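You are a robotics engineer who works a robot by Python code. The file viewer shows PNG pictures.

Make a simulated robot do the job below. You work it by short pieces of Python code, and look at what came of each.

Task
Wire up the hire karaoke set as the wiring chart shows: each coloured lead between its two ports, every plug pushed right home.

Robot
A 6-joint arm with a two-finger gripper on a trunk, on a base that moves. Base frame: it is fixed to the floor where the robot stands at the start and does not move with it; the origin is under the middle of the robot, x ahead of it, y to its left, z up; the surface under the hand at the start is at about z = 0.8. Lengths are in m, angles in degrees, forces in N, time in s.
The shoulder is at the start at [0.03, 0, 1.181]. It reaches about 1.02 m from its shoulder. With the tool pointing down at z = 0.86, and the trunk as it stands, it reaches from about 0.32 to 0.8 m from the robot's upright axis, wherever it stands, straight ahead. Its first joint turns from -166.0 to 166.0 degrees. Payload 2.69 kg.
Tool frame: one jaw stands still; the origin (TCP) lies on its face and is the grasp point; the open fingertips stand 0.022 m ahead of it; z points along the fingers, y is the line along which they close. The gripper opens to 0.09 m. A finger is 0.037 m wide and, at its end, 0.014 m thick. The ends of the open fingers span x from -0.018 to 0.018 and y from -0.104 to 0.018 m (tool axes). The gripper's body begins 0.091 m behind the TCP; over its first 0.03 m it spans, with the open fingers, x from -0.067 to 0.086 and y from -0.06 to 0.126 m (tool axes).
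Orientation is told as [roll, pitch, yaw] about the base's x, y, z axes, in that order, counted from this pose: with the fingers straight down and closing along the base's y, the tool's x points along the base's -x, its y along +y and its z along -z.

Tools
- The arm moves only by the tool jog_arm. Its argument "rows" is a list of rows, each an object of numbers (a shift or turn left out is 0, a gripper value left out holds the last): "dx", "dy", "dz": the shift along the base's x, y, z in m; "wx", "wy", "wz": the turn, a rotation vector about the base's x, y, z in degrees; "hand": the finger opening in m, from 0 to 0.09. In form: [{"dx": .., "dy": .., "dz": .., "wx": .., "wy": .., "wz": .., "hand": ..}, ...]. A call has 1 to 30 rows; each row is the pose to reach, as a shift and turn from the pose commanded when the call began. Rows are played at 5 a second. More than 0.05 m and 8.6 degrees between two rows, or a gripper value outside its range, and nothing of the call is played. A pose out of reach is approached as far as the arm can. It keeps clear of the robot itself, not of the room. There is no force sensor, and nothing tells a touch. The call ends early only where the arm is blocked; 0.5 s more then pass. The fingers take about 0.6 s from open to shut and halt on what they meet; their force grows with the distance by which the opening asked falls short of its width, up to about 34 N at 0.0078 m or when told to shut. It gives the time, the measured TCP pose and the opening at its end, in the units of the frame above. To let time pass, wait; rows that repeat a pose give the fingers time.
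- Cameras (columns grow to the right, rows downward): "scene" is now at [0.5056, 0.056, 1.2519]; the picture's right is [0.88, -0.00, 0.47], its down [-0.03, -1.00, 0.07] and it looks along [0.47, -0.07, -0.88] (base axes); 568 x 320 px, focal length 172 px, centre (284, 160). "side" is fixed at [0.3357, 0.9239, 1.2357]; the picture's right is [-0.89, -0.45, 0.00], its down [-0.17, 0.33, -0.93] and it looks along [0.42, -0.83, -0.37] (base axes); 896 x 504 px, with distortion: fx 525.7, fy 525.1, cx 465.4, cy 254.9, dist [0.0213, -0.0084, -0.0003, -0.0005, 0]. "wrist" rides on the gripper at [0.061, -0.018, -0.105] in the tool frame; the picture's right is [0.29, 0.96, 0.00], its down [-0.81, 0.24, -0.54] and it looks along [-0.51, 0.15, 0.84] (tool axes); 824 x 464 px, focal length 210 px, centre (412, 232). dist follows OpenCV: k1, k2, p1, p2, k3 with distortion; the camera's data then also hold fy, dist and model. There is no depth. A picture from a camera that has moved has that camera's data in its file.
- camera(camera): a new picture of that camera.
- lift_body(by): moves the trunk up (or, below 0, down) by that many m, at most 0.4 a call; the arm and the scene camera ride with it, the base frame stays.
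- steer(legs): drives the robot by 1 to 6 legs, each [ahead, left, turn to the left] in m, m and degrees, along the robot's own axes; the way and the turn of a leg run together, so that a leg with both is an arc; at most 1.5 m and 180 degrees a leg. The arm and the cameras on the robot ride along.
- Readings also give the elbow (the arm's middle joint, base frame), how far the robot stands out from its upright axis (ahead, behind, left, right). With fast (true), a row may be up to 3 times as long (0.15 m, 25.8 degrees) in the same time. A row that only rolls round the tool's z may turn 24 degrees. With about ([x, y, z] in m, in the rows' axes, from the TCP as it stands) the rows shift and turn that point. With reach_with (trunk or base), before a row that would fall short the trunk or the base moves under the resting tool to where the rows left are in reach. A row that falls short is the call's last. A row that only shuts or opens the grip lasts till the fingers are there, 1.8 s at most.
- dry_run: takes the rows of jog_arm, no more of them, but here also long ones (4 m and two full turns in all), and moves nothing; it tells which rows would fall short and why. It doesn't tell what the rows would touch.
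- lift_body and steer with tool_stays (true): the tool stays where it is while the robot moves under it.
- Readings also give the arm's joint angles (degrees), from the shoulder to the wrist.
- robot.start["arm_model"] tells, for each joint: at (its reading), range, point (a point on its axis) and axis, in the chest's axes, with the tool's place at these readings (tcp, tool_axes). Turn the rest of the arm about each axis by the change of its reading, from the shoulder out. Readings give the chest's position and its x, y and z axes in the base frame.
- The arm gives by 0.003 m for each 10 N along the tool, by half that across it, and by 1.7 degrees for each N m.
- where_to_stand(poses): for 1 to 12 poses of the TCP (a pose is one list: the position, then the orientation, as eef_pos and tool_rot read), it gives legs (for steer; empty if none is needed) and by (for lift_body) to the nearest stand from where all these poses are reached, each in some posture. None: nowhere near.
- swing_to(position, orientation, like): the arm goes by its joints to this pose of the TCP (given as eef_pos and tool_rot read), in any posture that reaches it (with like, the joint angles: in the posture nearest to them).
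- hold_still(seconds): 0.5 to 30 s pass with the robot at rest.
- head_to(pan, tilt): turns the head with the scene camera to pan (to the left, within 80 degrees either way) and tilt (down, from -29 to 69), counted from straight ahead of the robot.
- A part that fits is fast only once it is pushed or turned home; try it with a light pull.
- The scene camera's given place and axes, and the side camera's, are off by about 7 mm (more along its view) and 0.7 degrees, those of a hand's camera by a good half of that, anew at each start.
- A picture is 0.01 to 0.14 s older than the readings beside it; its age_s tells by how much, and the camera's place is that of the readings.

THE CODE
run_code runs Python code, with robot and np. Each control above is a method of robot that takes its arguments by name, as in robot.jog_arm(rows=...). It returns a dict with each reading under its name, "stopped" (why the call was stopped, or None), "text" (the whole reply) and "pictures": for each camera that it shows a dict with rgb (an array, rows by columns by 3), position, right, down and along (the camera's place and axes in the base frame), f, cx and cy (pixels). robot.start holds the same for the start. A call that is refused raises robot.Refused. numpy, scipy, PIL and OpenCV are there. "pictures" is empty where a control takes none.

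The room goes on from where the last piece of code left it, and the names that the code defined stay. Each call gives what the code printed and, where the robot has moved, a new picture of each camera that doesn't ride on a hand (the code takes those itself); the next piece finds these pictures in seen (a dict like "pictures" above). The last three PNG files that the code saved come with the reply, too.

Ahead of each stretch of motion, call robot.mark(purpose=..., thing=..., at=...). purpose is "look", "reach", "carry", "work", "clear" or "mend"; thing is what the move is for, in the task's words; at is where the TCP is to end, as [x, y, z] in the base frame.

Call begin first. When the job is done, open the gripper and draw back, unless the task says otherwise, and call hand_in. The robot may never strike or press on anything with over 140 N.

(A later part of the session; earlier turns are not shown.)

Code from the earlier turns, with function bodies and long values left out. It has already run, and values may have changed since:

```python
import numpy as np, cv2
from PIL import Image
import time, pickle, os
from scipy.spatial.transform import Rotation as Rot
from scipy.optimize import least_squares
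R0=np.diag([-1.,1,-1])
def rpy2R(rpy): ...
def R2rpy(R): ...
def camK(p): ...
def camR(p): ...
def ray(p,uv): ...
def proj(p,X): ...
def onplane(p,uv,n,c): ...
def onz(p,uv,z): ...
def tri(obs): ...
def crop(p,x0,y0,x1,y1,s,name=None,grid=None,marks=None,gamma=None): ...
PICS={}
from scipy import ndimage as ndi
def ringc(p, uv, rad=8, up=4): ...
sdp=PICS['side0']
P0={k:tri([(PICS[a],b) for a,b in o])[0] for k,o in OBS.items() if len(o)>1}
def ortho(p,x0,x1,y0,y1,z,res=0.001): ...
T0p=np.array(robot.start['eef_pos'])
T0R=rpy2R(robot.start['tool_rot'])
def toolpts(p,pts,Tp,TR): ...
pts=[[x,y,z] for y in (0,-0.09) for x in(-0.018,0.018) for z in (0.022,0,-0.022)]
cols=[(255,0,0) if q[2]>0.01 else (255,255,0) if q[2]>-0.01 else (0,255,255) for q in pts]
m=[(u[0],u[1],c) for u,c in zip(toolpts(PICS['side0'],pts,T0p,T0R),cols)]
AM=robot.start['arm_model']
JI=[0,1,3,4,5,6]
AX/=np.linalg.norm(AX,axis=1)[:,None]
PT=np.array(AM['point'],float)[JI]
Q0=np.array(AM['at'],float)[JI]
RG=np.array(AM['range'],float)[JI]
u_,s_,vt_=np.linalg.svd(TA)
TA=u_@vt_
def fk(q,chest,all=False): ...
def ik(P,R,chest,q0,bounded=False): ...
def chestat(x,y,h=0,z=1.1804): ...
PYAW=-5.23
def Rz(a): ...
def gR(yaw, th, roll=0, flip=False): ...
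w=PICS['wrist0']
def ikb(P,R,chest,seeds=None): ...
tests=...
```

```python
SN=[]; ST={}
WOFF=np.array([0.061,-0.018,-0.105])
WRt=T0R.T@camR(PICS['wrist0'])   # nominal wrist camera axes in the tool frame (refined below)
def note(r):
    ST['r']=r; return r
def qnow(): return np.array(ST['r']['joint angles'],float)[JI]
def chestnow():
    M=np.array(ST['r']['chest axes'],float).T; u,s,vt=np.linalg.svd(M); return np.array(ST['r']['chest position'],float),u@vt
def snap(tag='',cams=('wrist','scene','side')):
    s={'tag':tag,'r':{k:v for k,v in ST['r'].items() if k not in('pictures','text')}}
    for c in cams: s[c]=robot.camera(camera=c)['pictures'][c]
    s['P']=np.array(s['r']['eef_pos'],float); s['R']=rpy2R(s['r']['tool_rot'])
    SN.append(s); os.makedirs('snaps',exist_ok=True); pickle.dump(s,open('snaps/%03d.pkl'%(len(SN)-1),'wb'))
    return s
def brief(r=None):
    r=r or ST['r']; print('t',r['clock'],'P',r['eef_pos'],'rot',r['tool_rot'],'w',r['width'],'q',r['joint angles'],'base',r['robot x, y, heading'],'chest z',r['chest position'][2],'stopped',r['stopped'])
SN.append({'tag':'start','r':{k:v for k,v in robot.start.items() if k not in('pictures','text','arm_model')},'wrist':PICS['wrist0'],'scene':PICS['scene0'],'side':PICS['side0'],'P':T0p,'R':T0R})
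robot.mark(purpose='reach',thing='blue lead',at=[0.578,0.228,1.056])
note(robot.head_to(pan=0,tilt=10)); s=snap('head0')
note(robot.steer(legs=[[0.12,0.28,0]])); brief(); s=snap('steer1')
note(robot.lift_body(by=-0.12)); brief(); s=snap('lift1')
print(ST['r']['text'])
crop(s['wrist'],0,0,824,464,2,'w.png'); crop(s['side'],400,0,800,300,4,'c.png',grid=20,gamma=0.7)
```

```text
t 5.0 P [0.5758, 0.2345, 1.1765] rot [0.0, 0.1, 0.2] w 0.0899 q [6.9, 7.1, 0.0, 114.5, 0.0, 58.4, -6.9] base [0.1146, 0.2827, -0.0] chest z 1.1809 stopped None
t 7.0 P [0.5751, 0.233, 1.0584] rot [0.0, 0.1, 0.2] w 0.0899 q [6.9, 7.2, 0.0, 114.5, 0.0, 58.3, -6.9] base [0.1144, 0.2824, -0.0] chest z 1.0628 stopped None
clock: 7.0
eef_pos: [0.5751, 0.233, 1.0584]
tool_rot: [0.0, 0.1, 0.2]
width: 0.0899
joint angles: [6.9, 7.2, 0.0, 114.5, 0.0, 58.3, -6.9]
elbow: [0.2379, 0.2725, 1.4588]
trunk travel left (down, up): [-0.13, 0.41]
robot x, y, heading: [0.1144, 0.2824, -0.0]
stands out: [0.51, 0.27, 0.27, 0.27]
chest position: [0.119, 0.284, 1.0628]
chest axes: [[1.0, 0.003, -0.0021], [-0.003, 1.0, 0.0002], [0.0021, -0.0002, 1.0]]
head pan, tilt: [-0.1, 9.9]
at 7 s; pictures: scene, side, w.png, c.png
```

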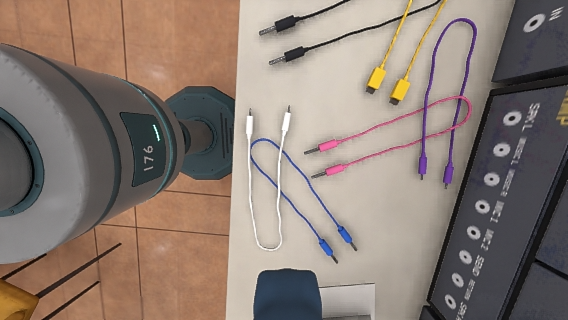

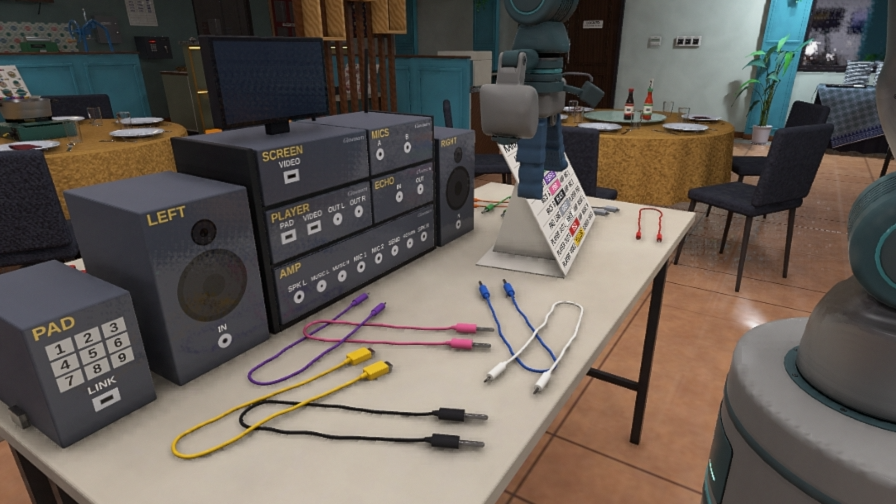

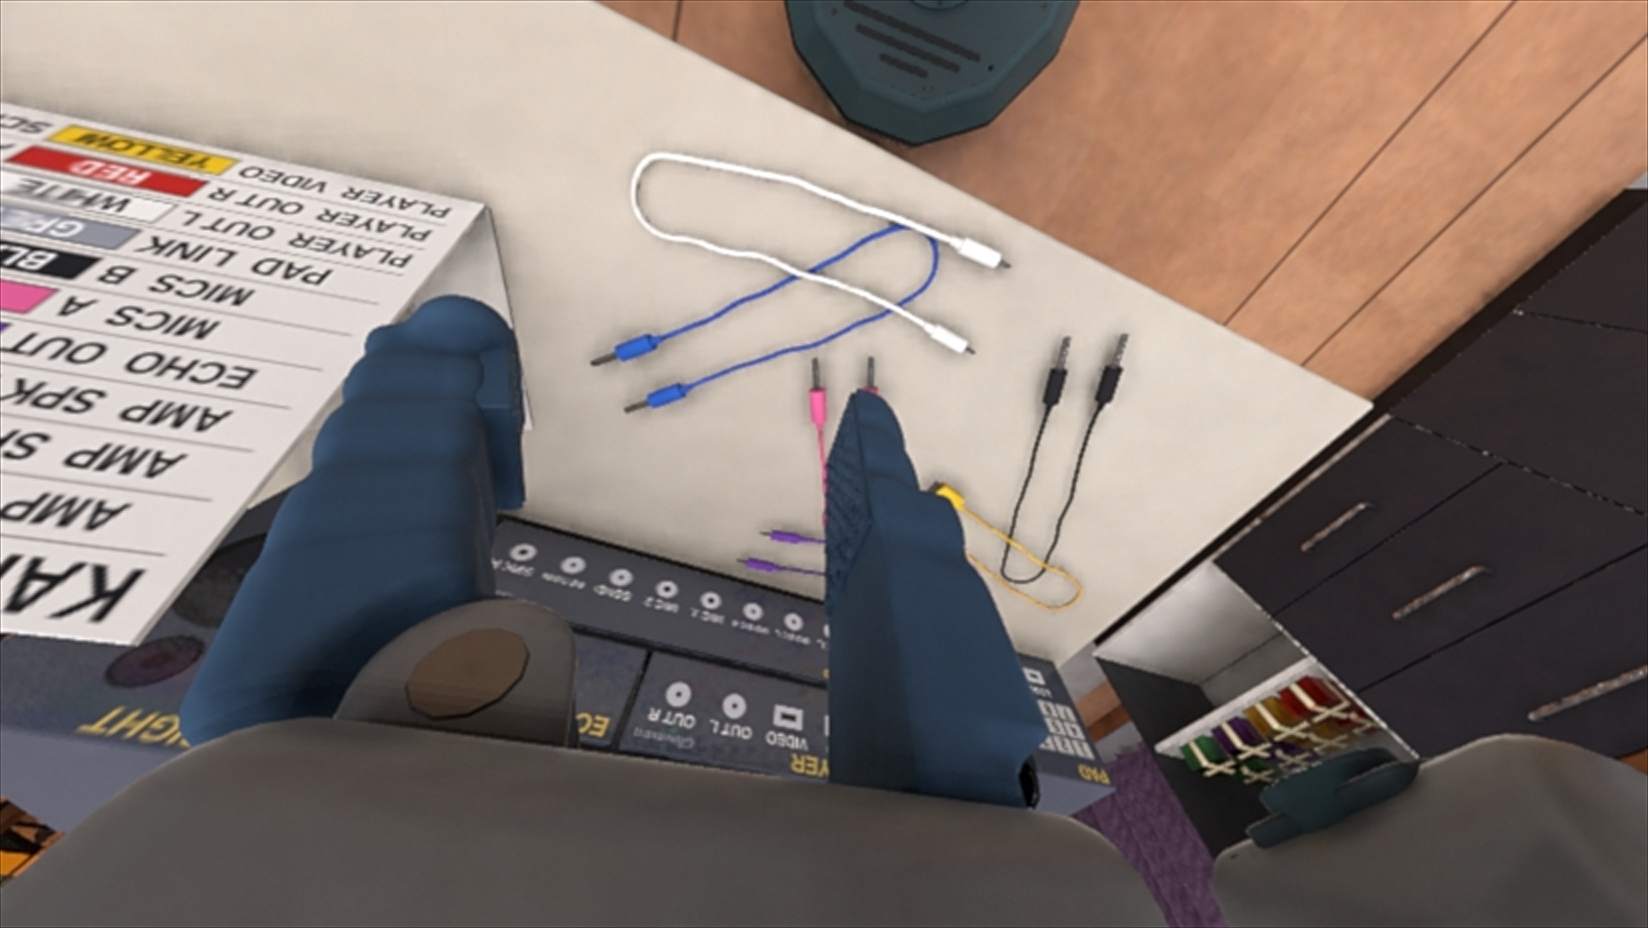

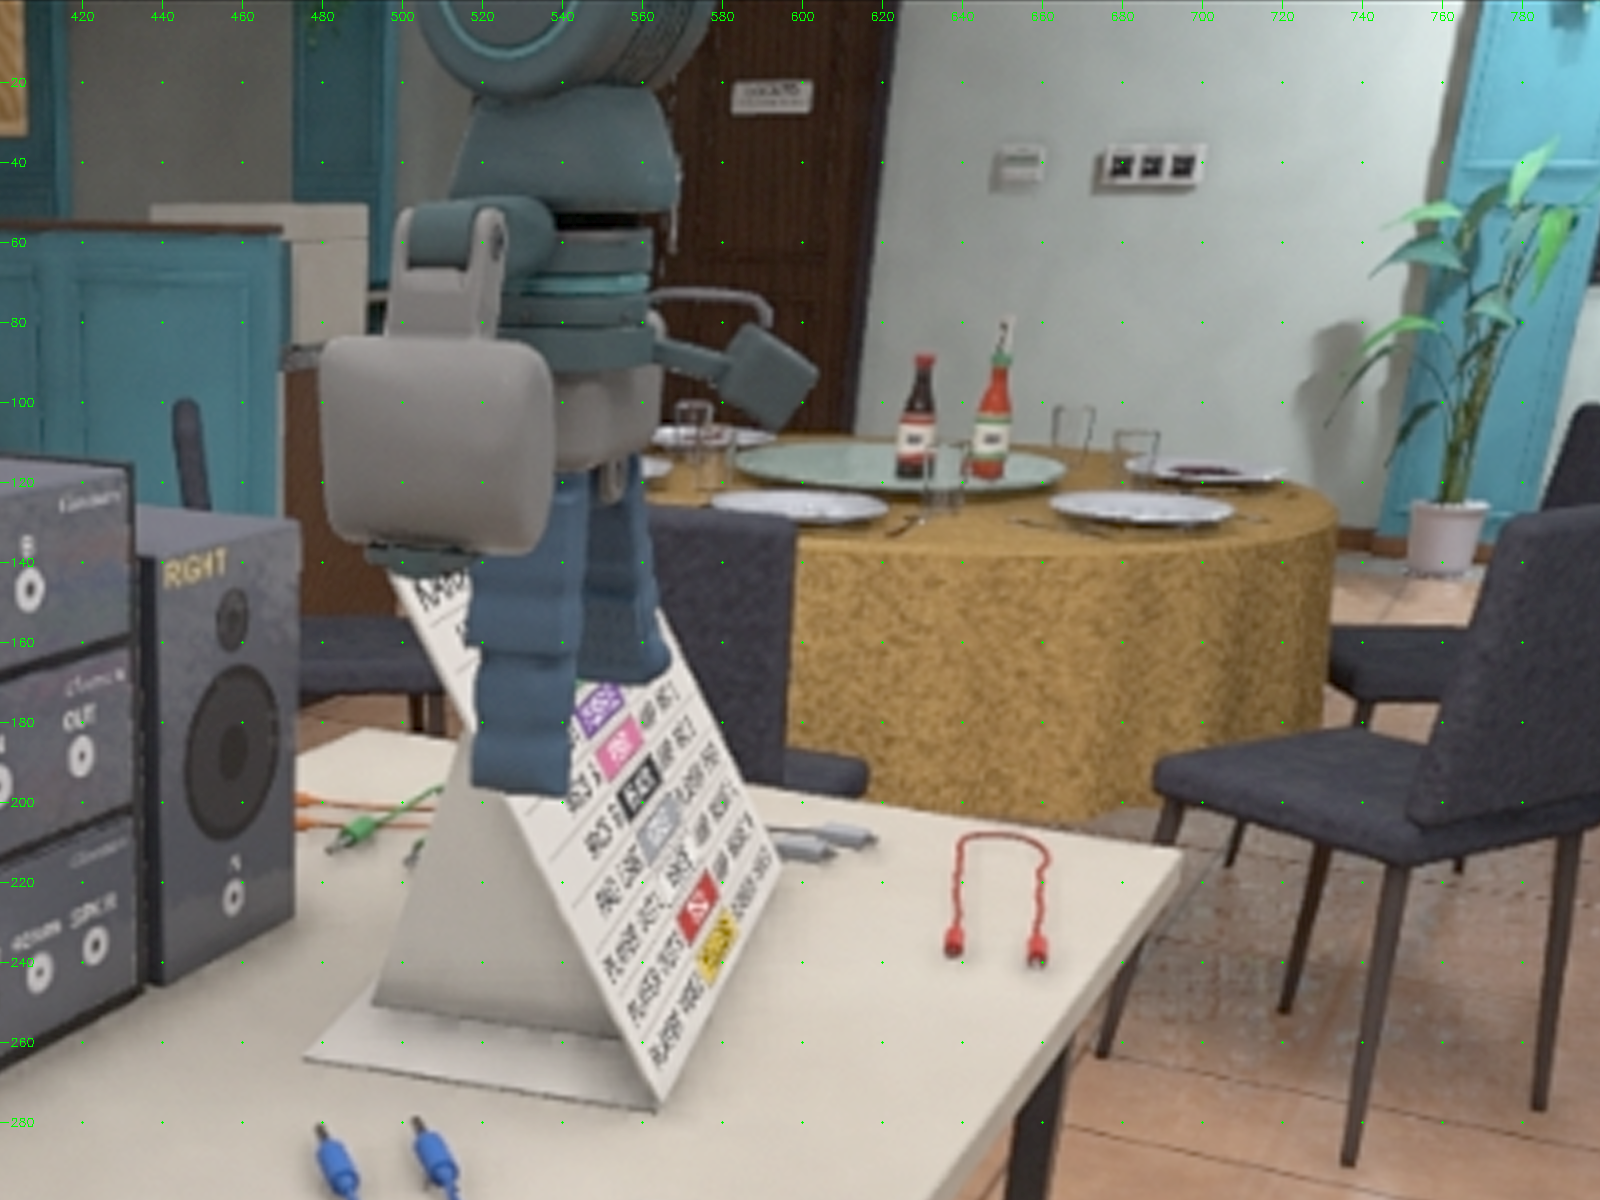

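```python
PORT={k:v.copy() for k,v in P0.items()}; PORT['RIN']=np.array([0.885,-0.1312,0.836])
RECT=('PPAD','PVID','SVID','LINK')
DEL={c:np.zeros(6) for c in('wrist','scene','side')}
def axes(yaw=None):
    a=np.radians(PYAW if yaw is None else yaw); return np.array([np.cos(a),np.sin(a),0]),np.array([-np.sin(a),np.cos(a),0]),np.array([0,0,1.])
def cal(s,c,d=None,e=None):
    p=s[c]; d=DEL[c] if d is None else d
    R=camR(p); pos=np.array(p['position'])+R@d[:3]; R=R@Rot.from_rotvec(d[3:]).as_matrix()
    if c!='side':
        e=s.get('e') if e is None else e
        if e is not None:
            E=Rot.from_rotvec(e[3:]).as_matrix(); pos=s['P']+e[:3]+E@(pos-s['P']); R=E@R
    q=dict(p); q.update(position=pos,right=R[:,0],down=R[:,1],along=R[:,2],R=R); return q
def fproj(p,X):
    R=p['R'] if 'R' in p else camR(p)
    Xc=(np.asarray(X,float)-p['position'])@R; z=np.maximum(Xc[...,2],1e-3); x=Xc[...,0]/z; y=Xc[...,1]/z
    if 'dist' in p:
        k1,k2,p1,p2,k3=p['dist'];r2=np.minimum(x*x+y*y,2);f=1+k1*r2+k2*r2*r2
        x,y=x*f+2*p1*x*y+p2*(r2+2*x*x),y*f+p1*(r2+2*y*y)+2*p2*x*y
    return np.stack([x*p['f']+p['cx'],y*p.get('fy',p['f'])+p['cy']],-1)
def patch(p,C,eu,ev,hw,hh,res):
    us=np.arange(-hw,hw+res/2,res);vs=np.arange(-hh,hh+res/2,res);U,V=np.meshgrid(us,vs)
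    uv=fproj(p,C+U[...,None]*eu+V[...,None]*ev).astype(np.float32)
    return cv2.remap(p['rgb'],uv[...,0],uv[...,1],cv2.INTER_CUBIC),uv
def portpatch(p,k,h=0.024,res=0.0004):
    n,l,u=axes(); return patch(p,PORT[k],-l,-u,h,h,res)
row=[]
for s,c in [(SN[0],'side'),(SN[-1],'scene'),(SN[-1],'wrist'),(SN[0],'scene')]:
    row.append(np.hstack([portpatch(cal(s,c),k)[0] for k in ['LINK','LIN','SPKL','MUSL','MIC1','RET','PVID','PPAD','OUTR','SVID','MA','MB']]))
Image.fromarray(np.vstack(row)).save('a.png')
```

```text
at 7 s; pictures: a.png
```

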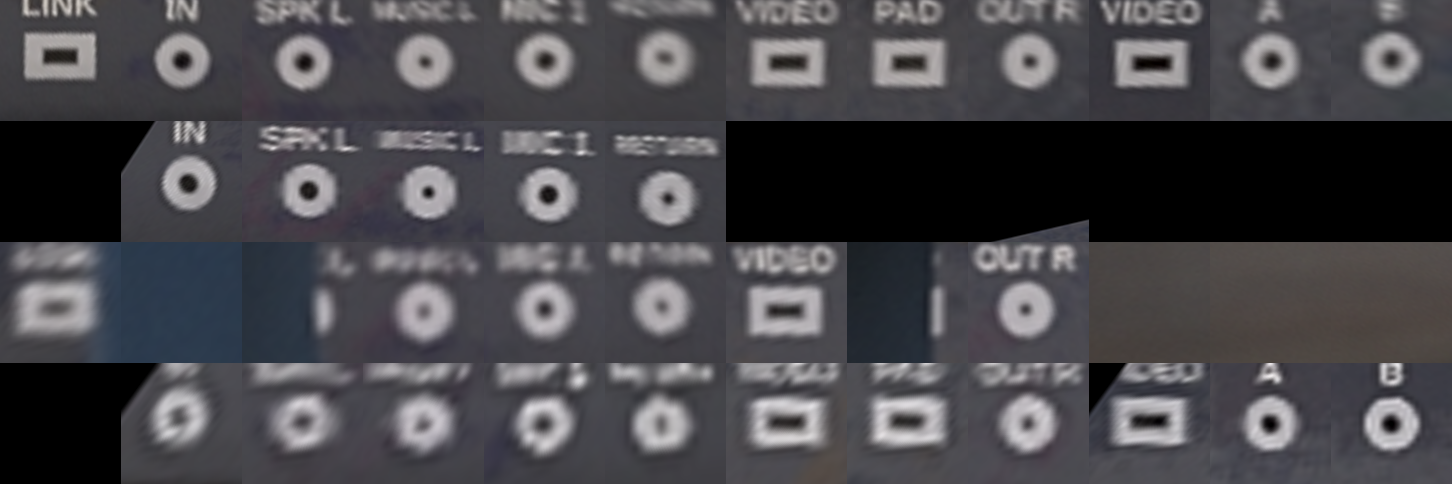

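```python
JACK=('SPKL','MIC1','MIC2','SPKR','MA','MB','LIN','RIN')
RES=0.0004
def tmpl(k,blur):
    h=0.0148; us=np.arange(-h,h+RES/2,RES); U,V=np.meshgrid(us,us)
    if k in RECT:
        t=np.clip((0.014-abs(U))/RES+.5,0,1)*np.clip((0.0092-abs(V))/RES+.5,0,1); ho=np.clip((0.007-abs(U))/RES+.5,0,1)*np.clip((0.0028-abs(V))/RES+.5,0,1)
    else:
        r=np.hypot(U,V); t=np.clip((0.011-r)/RES+.5,0,1); ho=np.clip(((0.0038 if k in JACK else 0.0022)-r)/RES+.5,0,1)
    t=(t-1.3*ho).astype(np.float32)
    return cv2.GaussianBlur(t,(0,0),blur[0],sigmaY=blur[1],borderType=cv2.BORDER_REPLICATE)
def findport(p,k,h=0.024):
    n,l,u=axes(); C=PORT[k]
    if (C-p['position'])@p['along']<0.03: return None
    im,uv=patch(p,C,-l,-u,h,h,RES); H,W=p['rgb'].shape[:2]
    c=len(uv)//2; q=uv[c-32:c+33:16,c-32:c+33:16]
    if q[...,0].min()<1 or q[...,1].min()<1 or q[...,0].max()>W-2 or q[...,1].max()>H-2: return None
    J=np.array([uv[c,c+5]-uv[c,c-5],uv[c+5,c]-uv[c-5,c]]).T/10; Ji=np.linalg.inv(J)
    bl=np.clip(0.7*np.linalg.norm(Ji,axis=1),0.5,8)
    g=im.astype(np.float32).min(2); t=tmpl(k,bl)
    m=cv2.matchTemplate(g,t,cv2.TM_CCOEFF_NORMED); i,j=np.unravel_index(m.argmax(),m.shape)
    if min(i,j)<1 or i>=m.shape[0]-1 or j>=m.shape[1]-1: return None
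    di=0.5*(m[i-1,j]-m[i+1,j])/(m[i-1,j]-2*m[i,j]+m[i+1,j]); dj=0.5*(m[i,j-1]-m[i,j+1])/(m[i,j-1]-2*m[i,j]+m[i,j+1])
    oy=(i+di-(m.shape[0]-1)/2)*RES; ox=(j+dj-(m.shape[1]-1)/2)*RES
    X=C-l*ox-u*oy
    return fproj(p,X),float(m[i,j]),np.array([-ox,-oy])
USED=set()
def detect(s,thr=0.93,cams=('wrist','scene','side')):
    s['obs']=[]
    for c in cams:
        if c not in s or (c=='side' and s['tag']!='start'): continue
        p=cal(s,c)
        for k in PORT:
            if k in USED: continue
            f=findport(p,k)
            if f is not None and f[1]>thr: s['obs'].append((c,k,f[0],f[1]))
from scipy.sparse import lil_matrix
EXTRA=[]  # (name,[(snap index,cam,uv)])
XP={}
def BA(idx=None,verbose=True,sp=0.0005,sr=0.06):
    global PYAW
    idx=[i for i in (range(len(SN)) if idx is None else idx) if SN[i].get('obs')]
    keys=list(PORT); cams=list(DEL); xk=list(XP)
    x0=np.r_[np.concatenate([DEL[c] for c in cams]),np.concatenate([PORT[k] for k in keys]),PYAW,np.mean([PORT[k]@axes()[0] for k in keys]),np.concatenate([SN[i].get('e',np.zeros(6)) for i in idx]),np.array([XP[k] for k in xk]).ravel()]
    nk=len(keys); o1=18; o2=o1+3*nk; o3=o2+2; o4=o3+6*len(idx)
    allk=keys+xk
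    G=[]
    for a,i in enumerate(idx):
        for ci,c in enumerate(cams):
            ob=[o for o in SN[i]['obs']+SN[i].get('xobs',[]) if o[0]==c]
            if ob:
                p=SN[i][c]; G.append((a,i,ci,c,np.array([allk.index(o[1]) for o in ob]),np.array([o[2] for o in ob]),np.array([1/0.15 if o[1] in PORT else 1/0.5 for o in ob]),camR(p),{k:v for k,v in p.items() if k!='rgb'}))
    def f(x,detail=False):
        PP=np.vstack([x[o1:o2].reshape(-1,3),x[o4:].reshape(-1,3)]); r=[]; det=[]
        for a,i,ci,c,ki,uv,wt,R,p in G:
            d=x[6*ci:6*ci+6]; pos=p['position']+R@d[:3]; Rr=R@Rot.from_rotvec(d[3:]).as_matrix()
            if c!='side':
                e=x[o3+6*a:o3+6*a+6]; E=Rot.from_rotvec(e[3:]).as_matrix(); pos=SN[i]['P']+e[:3]+E@(pos-SN[i]['P']); Rr=E@Rr
            q=dict(p); q.update(position=pos,R=Rr); er=fproj(q,PP[ki])-uv; r.append((er*wt[:,None]).ravel()); det.append((i,c,len(ki),np.sqrt((er**2).mean()).round(2)))
        if detail: return det
        for ci,(a,b) in enumerate([(0.004,0.45),(0.007,0.7),(0.007,0.7)]): r.append(x[6*ci:6*ci+3]/a); r.append(x[6*ci+3:6*ci+6]/np.radians(b))
        n=axes(x[o2])[0]; r.append((PP[:nk]@n-x[o2+1])/np.array([0.002 if k in('LIN','RIN','LINK') else 0.0002 for k in keys]))
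        for grp in (['SPKL','MUSL','MUSR','MIC1','MIC2','SEND','RET','SPKR'],['PPAD','PVID','OUTL','OUTR','EIN','EOUT'],['SVID','MA','MB'],['LIN','RIN']):
            z=np.array([PP[keys.index(k),2] for k in grp]); r.append((z-z.mean())/0.0002)
        e=x[o3:o4].reshape(-1,6); r.append((e[:,:3]/sp).ravel()); r.append((e[:,3:]/np.radians(sr)).ravel())
        return np.concatenate(r)
    sol=least_squares(f,x0,loss='soft_l1',f_scale=2.0,x_scale=np.r_[np.full(o2,1e-3),0.1,1e-3,np.full(len(x0)-o3,1e-3)],max_nfev=40)
    x=sol.x
    for ci,c in enumerate(cams): DEL[c]=x[6*ci:6*ci+6].copy()
    for j,k in enumerate(keys): PORT[k]=x[o1+3*j:o1+3*j+3].copy()
    for j,k in enumerate(xk): XP[k]=x[o4+3*j:o4+3*j+3].copy()
    PYAW=x[o2]
    for a,i in enumerate(idx): SN[i]['e']=x[o3+6*a:o3+6*a+6].copy()
    if verbose:
        C=np.linalg.pinv(sol.jac.T@sol.jac); sg=np.sqrt(np.diag(C))
        for ci,c in enumerate(cams): print(c,(DEL[c][:3]*1000).round(1),np.degrees(DEL[c][3:]).round(2),'+-',(sg[6*ci:6*ci+3]*1000).round(1),np.degrees(sg[6*ci+3:6*ci+6]).round(2))
        print('yaw',PYAW,'sigma SPKL',sg[o1:o1+3]*1000); print(f(x,True))
        for i in idx[-12:]: print(i,SN[i]['tag'],(SN[i]['e'][:3]*1000).round(2),np.degrees(SN[i]['e'][3:]).round(2))
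for it in range(2):
    for s in SN: detect(s,thr=0.88 if it==0 else 0.92)
    BA(verbose=it==1)
for k,v in PORT.items(): print(k,v)
```

```text
wrist [-1.9  2.4 -6.5] [ 0.1  -0.17  0.33] +- [3.3 1.7 0.8] [0.13 0.09 0.06]
scene [-1.3 -0.3 -4. ] [-0.88  0.41 -0.05] +- [1.3 3.2 1.2] [0.06 0.11 0.07]
side [-3.1 -2.4 -3.6] [ 0.05  0.18 -0.05] +- [2.4 2.3 3.4] [0.07 0.1  0.09]
yaw -5.362358688051238 sigma SPKL [1.663  3.2553 1.5821]
[(0, 'wrist', 5, np.float64(0.15)), (0, 'scene', 17, np.float64(0.07)), (0, 'side', 20, np.float64(0.04)), (1, 'wrist', 5, np.float64(0.21)), (1, 'scene', 7, np.float64(0.04)), (2, 'wrist', 14, np.float64(0.34)), (2, 'scene', 17, np.float64(0.09)), (3, 'wrist', 11, np.float64(0.3)), (3, 'scene', 9, np.float64(0.14))]
0 start [ 0.13 -0.04 -0.01] [ 0.01 -0.02  0.03]
1 head0 [-0.35 -0.07  0.12] [ 0.02  0.   -0.01]
2 steer1 [-0.06  0.47 -0.46] [-0.05  0.04 -0.01]
3 lift1 [ 0.26 -0.35  0.3 ] [ 0.   -0.02  0.  ]
SPKL [0.934  0.3479 0.8486]
MUSL [0.9293 0.2982 0.8486]
MUSR [0.9247 0.2485 0.8487]
MIC1 [0.9199 0.1988 0.8486]
MIC2 [0.9153 0.1491 0.8486]
SEND [0.9106 0.0994 0.8486]
RET [0.9059 0.0496 0.8486]
SPKR [ 0.9012 -0.      0.8486]
PPAD [0.9344 0.3527 0.9562]
PVID [0.9294 0.3001 0.9563]
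OUTL [0.9244 0.2464 0.9562]
OUTR [0.9195 0.1937 0.9562]
EIN [0.9086 0.0763 0.9561]
EOUT [0.902  0.0071 0.9564]
SVID [0.9325 0.333  1.0491]
MA [0.9132 0.1264 1.0491]
MB [0.9055 0.0449 1.0492]
LIN [0.947  0.4869 0.8366]
LINK [0.9608 0.6465 0.8376]
RIN [ 0.8881 -0.1395  0.8366]
at 7 s; pictures: none, as the robot has not moved
```

```python
def topview(p,C,yaw,z,hl=0.05,hw=0.025,res=0.0002):
    a,l,u=axes(yaw); im,_=patch(p,np.array([C[0],C[1],z]),a,-l,hl,hw,res); im=np.ascontiguousarray(im)
    H,W=im.shape[:2]
    for t in np.arange(-np.floor(hl/0.01)*0.01,hl,0.01):
        x=int(round((t+hl)/res)); cv2.line(im,(x,0),(x,6),(0,200,0),1); cv2.putText(im,'%d'%round(t*1000),(x-8,17),0,0.35,(0,150,0),1)
        for v in np.arange(-np.floor(hw/0.01)*0.01,hw,0.01): cv2.circle(im,(x,int(round((v+hw)/res))),1,(255,0,0) if abs(v)<1e-6 else (0,200,0),-1)
    return im
views=[(SN[3],'scene'),(SN[3],'wrist'),(SN[0],'side')]
Image.fromarray(np.vstack([np.hstack([topview(cal(s,c),C,yaw,0.807) for s,c in views]) for C,yaw in [((0.708,0.115),-55),((0.668,0.087),-55),((0.66,0.295),-165),((0.58,0.34),88),((0.84,0.26),-85),((0.735,0.41),-112)]])).save('a.png')
```

```text
at 7 s; pictures: a.png
```

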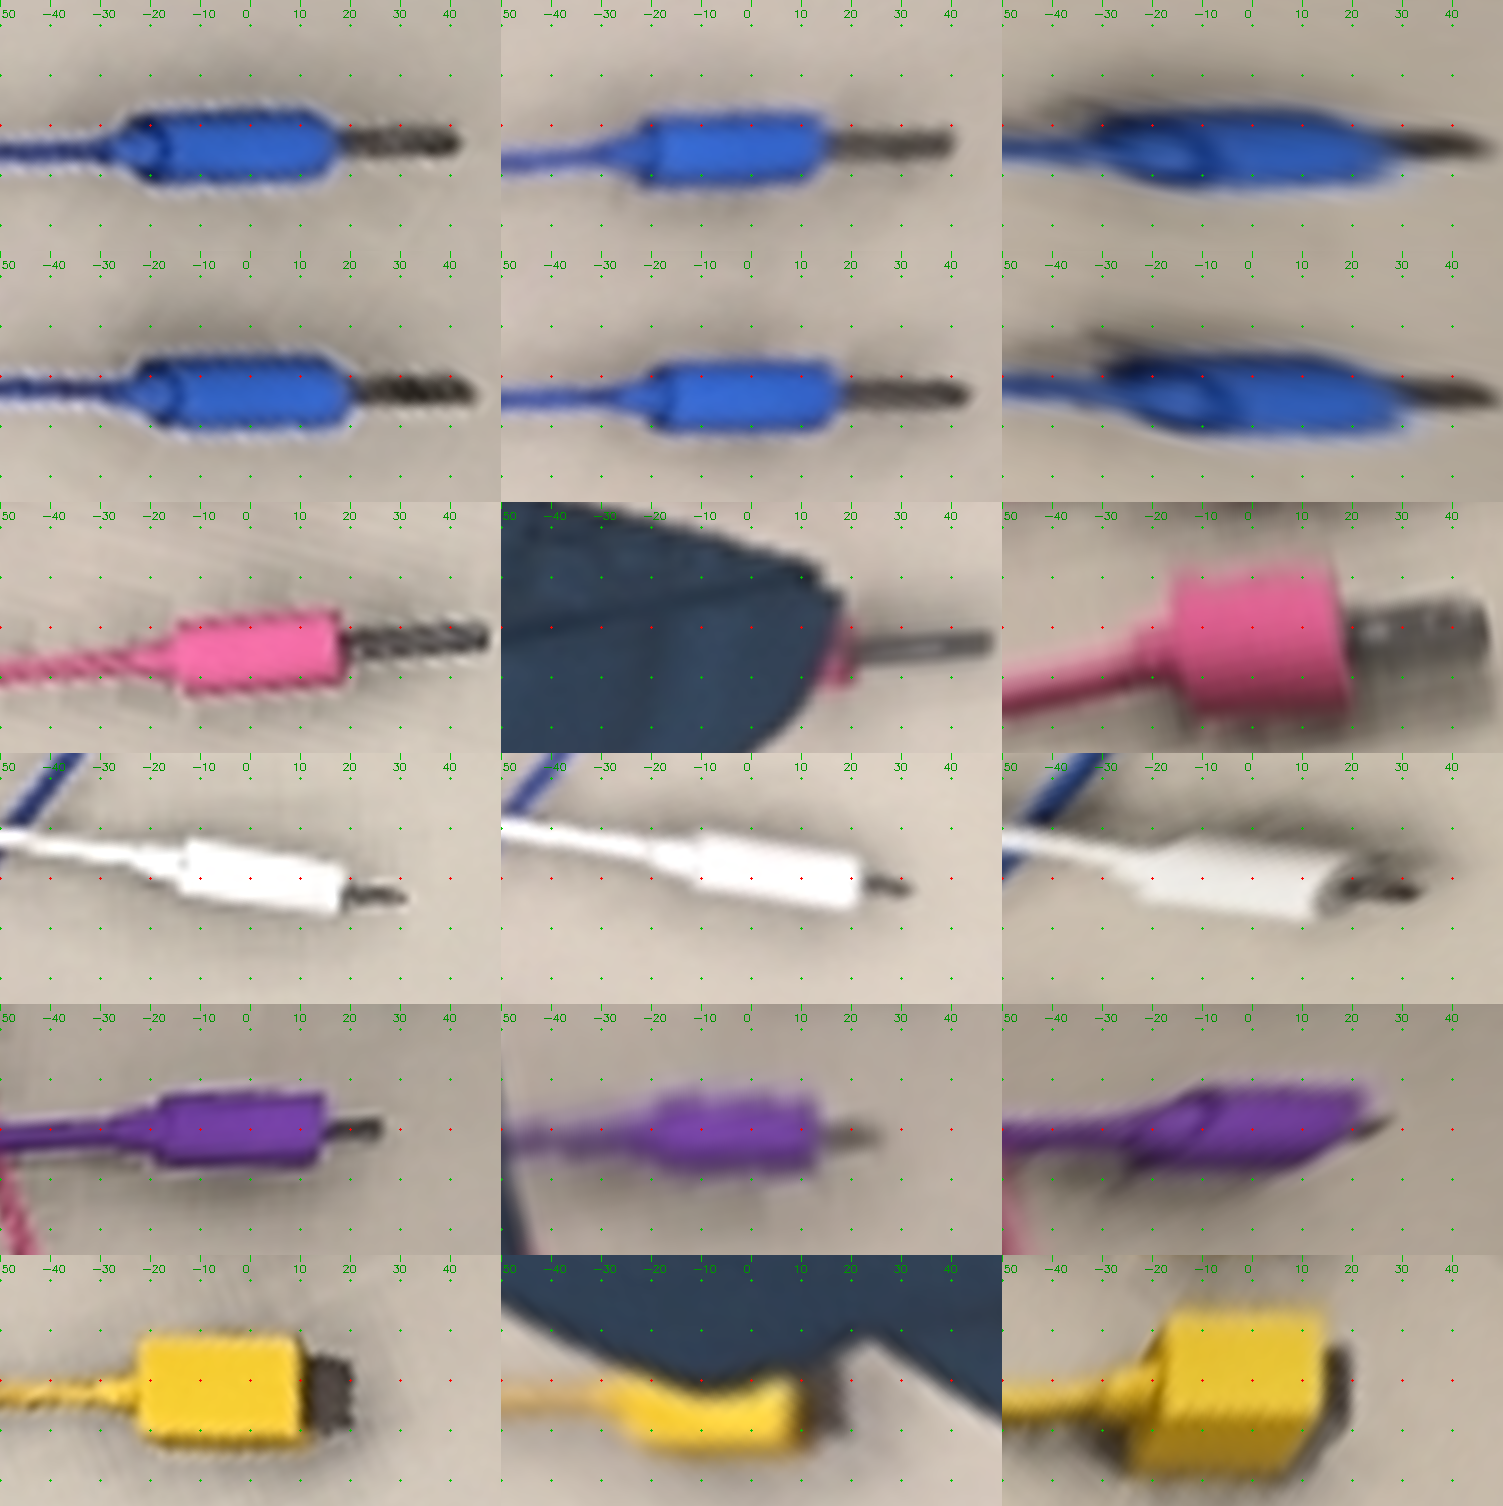

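```python
from scipy.interpolate import PchipInterpolator
WRt=np.mean([rpy2R(s['r']['tool_rot']).T@camR(s['wrist']) for s in SN],0); u_,s_,vt_=np.linalg.svd(WRt); WRt=u_@vt_
def par(R,near=0):
    # R = Rz(yaw) Rx(-roll) Ry(th-90) R0
    z,x,y=Rot.from_matrix(R@R0.T).as_euler('ZXY',degrees=True)
    z+=360*np.round((near-z)/360); return np.array([z,y+90,-x])
ST['yaw']=0; ST['cmd']=None; ST['hand']=0.09
def cur():
    r=ST['r']; P=np.array(r['eef_pos'],float); R=rpy2R(r['tool_rot'])
    if ST['cmd'] is not None: P,R=ST['cmd']
    return np.r_[P,par(R,ST['yaw']),ST['hand']],P,R
def W(P,yaw,th,roll=0,hand=None): return np.r_[P,yaw,th,roll,np.nan if hand is None else hand]
def plan(wps,v=0.2,w=40,ta=0.5,vend=None,smooth=0.25):
    c,P0_,R0_=cur(); A=[c]
    for q in wps:
        q=np.array(q,float)
        if np.isnan(q[6]): q[6]=A[-1][6]
        A.append(q)
    A=np.array(A); vs=np.broadcast_to(v,len(wps))
    T=[0]
    for a,b,vv in zip(A[:-1],A[1:],vs):
        ang=np.degrees(Rot.from_matrix(gR(*a[3:6]).T@gR(*b[3:6])).magnitude()); ang=max(ang,abs(b[3]-a[3]))
        T.append(T[-1]+max(np.linalg.norm(b[:3]-a[:3])/vv,ang/w,0.1))
    dt=0.01; k=max(int(ta/dt),1); ts=np.arange(-k,int(T[-1]/dt)+k+2)*dt
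    X=np.stack([np.interp(ts,T,A[:,j]) for j in range(7)],1)
    X=ndi.uniform_filter1d(X,k,axis=0,mode='nearest')
    tot=T[-1]+ta; n=int(np.ceil(tot/0.2-0.25)); tt=-ta/2+tot*np.arange(1,n+1)/n
    X=np.stack([np.interp(tt,ts,X[:,j]) for j in range(7)],1); X[-1]=A[-1]
    return X
def joints(X,chest=None,q=None,show=True):
    chest=chest or chestnow(); q=qnow() if q is None else q; Q=[q]; E=[]
    for x in X:
        q,e=ik(x[:3],gR(*x[3:6]),chest,q); Q.append(q); E.append(e)
    Q=np.array(Q)
    ok=(Q>RG[:,0]+1).all() and (Q<RG[:,1]-1).all() and max(E)<1 and abs(np.diff(Q,axis=0)).max()<25
    if show: print('rows',len(X),'ok',ok,'qmin',Q.min(0).round(0),'qmax',Q.max(0).round(0),'step',abs(np.diff(Q,axis=0)).max(0).round(0),'end',Q[-1].round(0),'err %.1f'%max(E))
    return ok,Q
def mkrows(X,P,R):
    rows=[]
    for x in X:
        d=x[:3]-P; w=Rot.from_matrix(gR(*x[3:6])@R.T).as_rotvec(degrees=True)
        rows.append(dict(dx=float(d[0]),dy=float(d[1]),dz=float(d[2]),wx=float(w[0]),wy=float(w[1]),wz=float(w[2]),hand=float(np.clip(x[6],0,0.09))))
    return rows
def run(X,keep=False,check=True):
    # keep: go on from the commanded pose (in contact) instead of the measured one
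    if check:
        ok,Q=joints(X,show=False)
        if not ok: joints(X); raise Exception('path not ok')
    c,P,R=cur(); nch=int(np.ceil(len(X)/30))
    for ch in np.array_split(X,nch):
        r=note(robot.jog_arm(rows=mkrows(ch,P,R))); P,R=ch[-1][:3].copy(),gR(*ch[-1][3:6]); ST['yaw']=ch[-1][3]; ST['hand']=ch[-1][6]
        if r['stopped']: ST['cmd']=None; print('STOPPED',r['text']); raise Exception('stopped')
    ST['cmd']=(P,R) if keep else None; ST['tgt']=X[-1].copy()
    er=np.array(r['eef_pos'])-P; n,l,u=axes()
    print('t %.1f'%r['clock'],'P',r['eef_pos'],'err(n,l,u) mm',(np.array([er@n,er@l,er[2]])*1000).round(1),'ang err',(par(rpy2R(r['tool_rot']),X[-1][3])-X[-1][3:6]).round(1),'w',r['width'],'q',qnow().round(0),'chest z',r['chest position'][2])
    return r
def go(wps,keep=False,**k): return run(plan(wps,**k),keep=keep)
TZ=0.800
def graspP(sh,yaw,th,halfw,gap=0.002,ahead=0.002,low=0.001):
    a,l,u=axes(yaw); t=np.radians(th)
    P=np.array([sh[0],sh[1],0.])-a*(0.018*np.sin(t)+0.022*np.cos(t)+ahead)+l*(halfw+gap)
    P[2]=TZ+low+0.022*np.sin(t)+0.018*abs(np.cos(t)); return P
a,l,u=axes(-55); sh=np.array([0.708,0.115,0.807])+a*0.0125-l*0.004
G=graspP(sh,-54,78,0.00725); print(G)
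robot.mark(purpose='reach',thing='blue lead, first plug',at=G.tolist())
go([W(G+[0,0,0.05],-54,78,0,0.027)])
s=snap('blue pre'); detect(s)
crop(s['wrist'],200,60,620,400,3,'w.png',gamma=0.8); crop(s['side'],400,120,580,320,5,'c.png',grid=20,gamma=0.7)
```

```text
[0.7052 0.1275 0.8263]
t 10.6 P [0.7059, 0.1282, 0.8755] err(n,l,u) mm [ 0.7  0.8 -0.8] ang err [-0.1  0.2  0.1] w 0.0268 q [ 12.  35. 104. -15.  32.  54.] chest z 1.0628
at 11 s; pictures: scene, side, w.png, c.png
```

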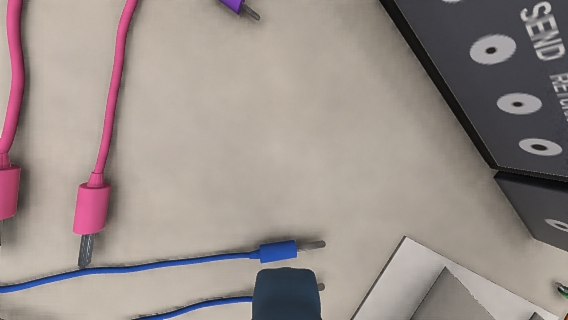

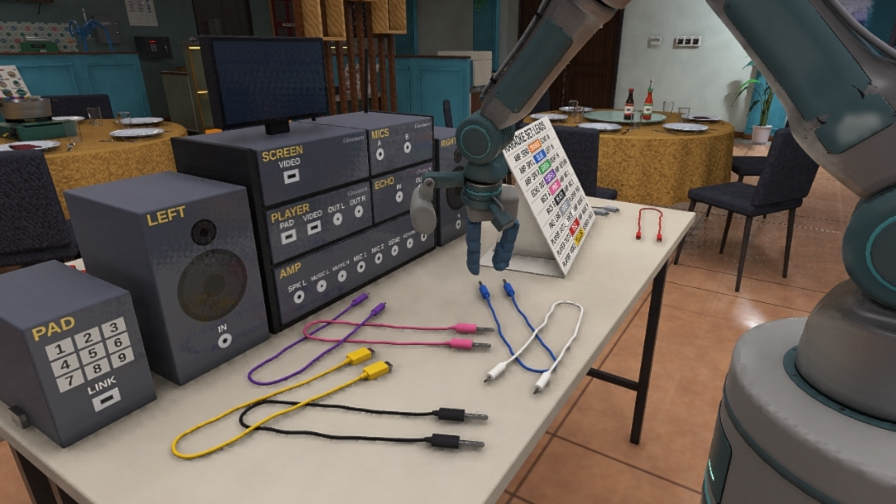

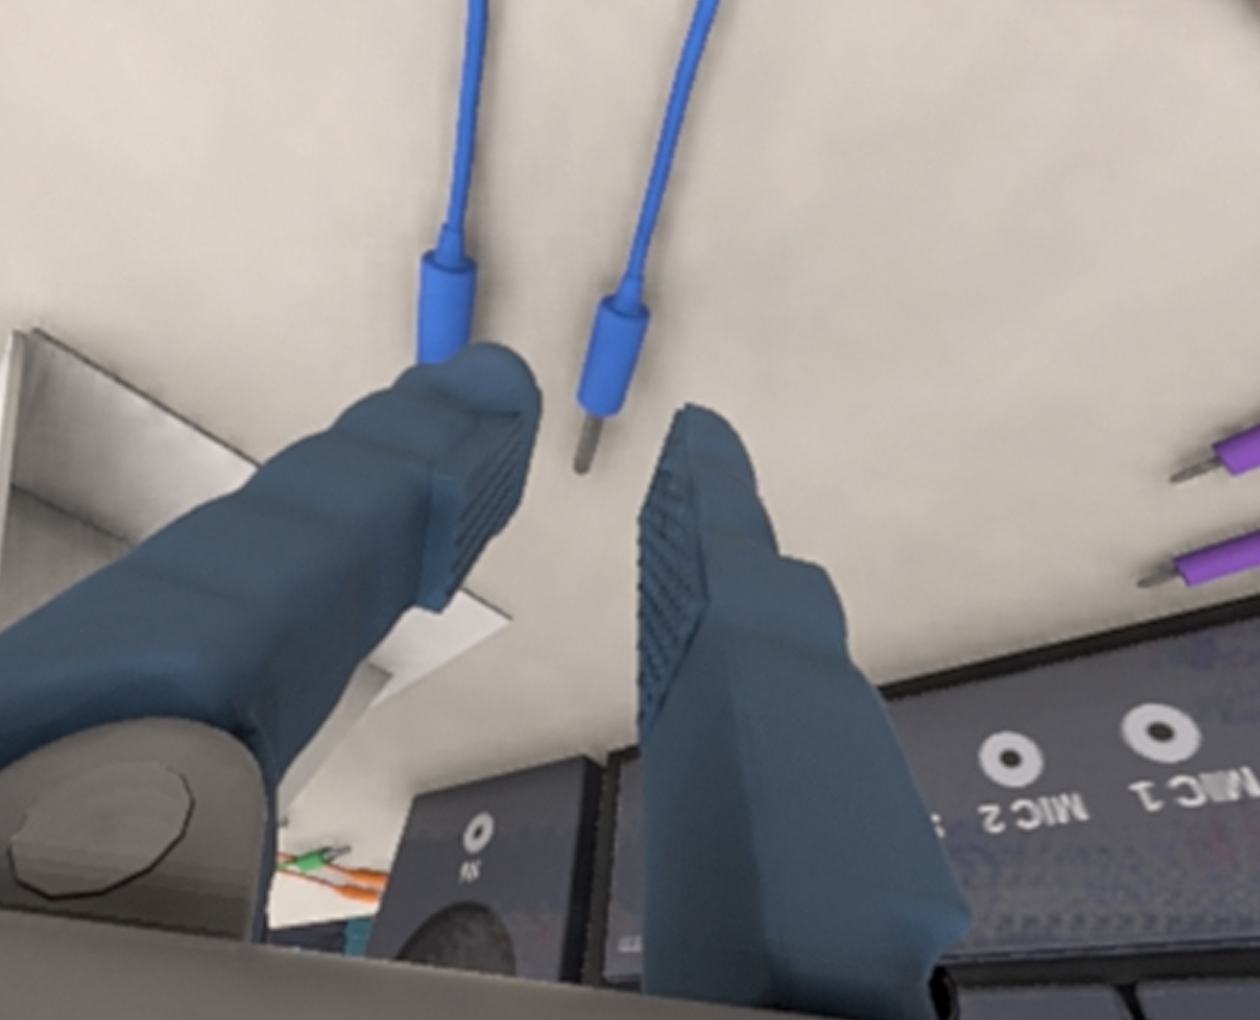

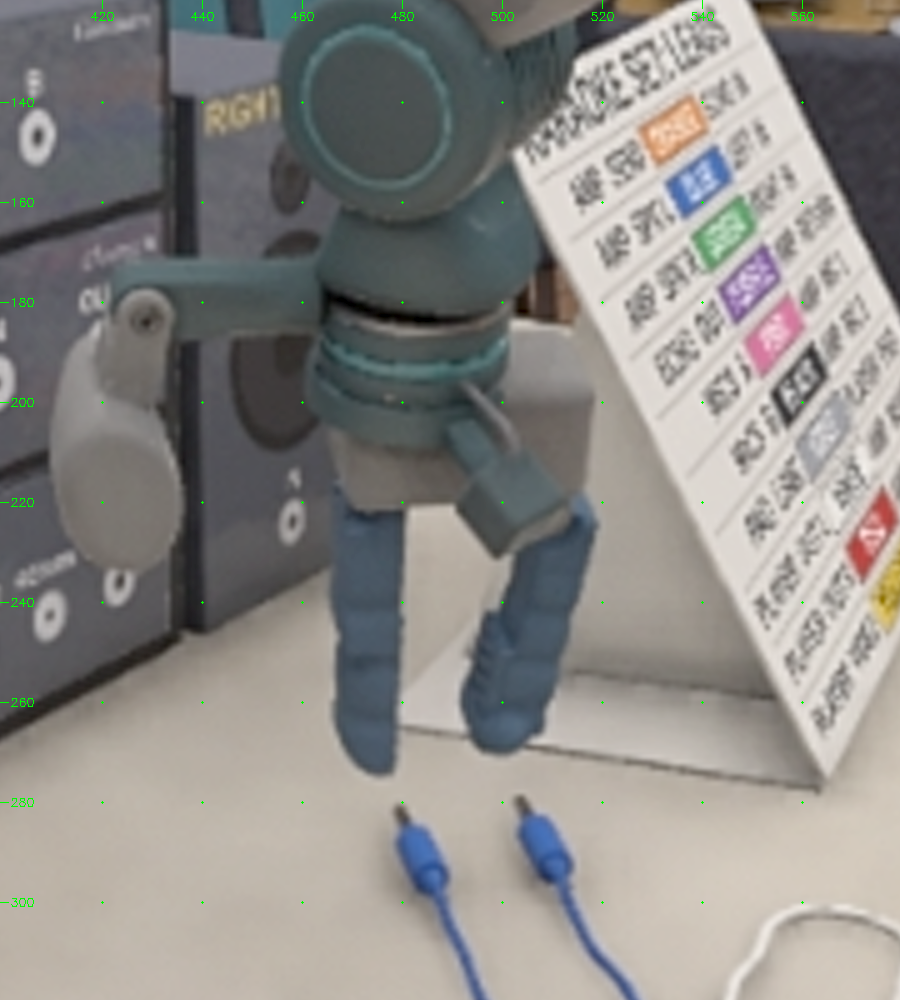

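```python
for it in range(2):
    detect(SN[4],thr=0.9); BA(verbose=it==1)
def toolpose(s):
    R=camR(s['wrist'])@WRt.T; P=np.array(s['wrist']['position'])-R@WOFF
    P=s['P']
    e=s.get('e',np.zeros(6)); return P+e[:3],Rot.from_rotvec(e[3:]).as_matrix()@R
def intool(s,c):
    p=cal(s,c); P,R=toolpose(s); q=dict(p); RR=R.T@p['R']
    q.update(position=R.T@(p['position']-P),R=RR,right=RR[:,0],down=RR[:,1],along=RR[:,2]); return q
s=SN[4]
print([ (o[0],o[1]) for o in s['obs']])
print(intool(s,'wrist')['position'],intool(s,'scene')['position'],intool(s,'side')['position'])
pts=[[x,y,z] for y in (0,-0.027) for x in(-0.018,0.018) for z in (0.022,0,-0.022)]
cols=[(255,0,0) if q[2]>0.01 else (255,255,0) if q[2]>-0.01 else (0,255,255) for q in pts]
def mk(s,c,pts=pts,cols=cols): return [(u[0],u[1],cc) for u,cc in zip(fproj(intool(s,c),np.array(pts)),cols)]
crop(s['wrist'],300,150,480,320,7,'a.png',marks=mk(s,'wrist'),gamma=0.6,grid=20)
crop(s['side'],455,210,530,285,13,'b.png',marks=mk(s,'side'),gamma=0.6,grid=10)
crop(s['scene'],230,220,350,320,8,'c.png',marks=mk(s,'scene'),gamma=0.6,grid=20)
```

```text
wrist [-1.7 -1.3 -5.9] [-0.13 -0.3   0.27] +- [0.9 1.2 0.7] [0.07 0.07 0.05]
scene [-1.4  0.6 -3.4] [-0.87  0.33 -0.05] +- [0.8 0.9 1. ] [0.05 0.07 0.06]
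side [-2.9 -1.9 -2.6] [ 0.04  0.23 -0.07] +- [2.  1.8 1.7] [0.06 0.09 0.08]
yaw -5.377068677587751 sigma SPKL [0.9407 1.0332 1.264 ]
[(0, 'wrist', 5, np.float64(0.14)), (0, 'scene', 17, np.float64(0.07)), (0, 'side', 20, np.float64(0.04)), (1, 'wrist', 5, np.float64(0.17)), (1, 'scene', 7, np.float64(0.05)), (2, 'wrist', 14, np.float64(0.31)), (2, 'scene', 17, np.float64(0.1)), (3, 'wrist', 11, np.float64(0.35)), (3, 'scene', 9, np.float64(0.17)), (4, 'wrist', 5, np.float64(0.04)), (4, 'scene', 2, np.float64(0.07))]
0 start [-0.08 -0.17 -0.02] [ 0.   -0.02  0.03]
1 head0 [-0.31 -0.18  0.02] [ 0.02  0.   -0.01]
2 steer1 [-0.05  0.52 -0.66] [-0.06  0.03 -0.02]
3 lift1 [ 0.35 -0.45  0.34] [ 0.02  0.   -0.01]
4 blue pre [0.08 0.29 0.23] [-0.04 -0.01  0.01]
[('wrist', 'MUSL'), ('wrist', 'MUSR'), ('wrist', 'MIC1'), ('wrist', 'MIC2'), ('wrist', 'RIN'), ('scene', 'SEND'), ('scene', 'RET')]
[ 0.0651 -0.0209 -0.1096] [ 0.001   0.0977 -0.0662] [ 0.7685  0.1679 -0.5346]
at 11 s; pictures: a.png, b.png, c.png
```

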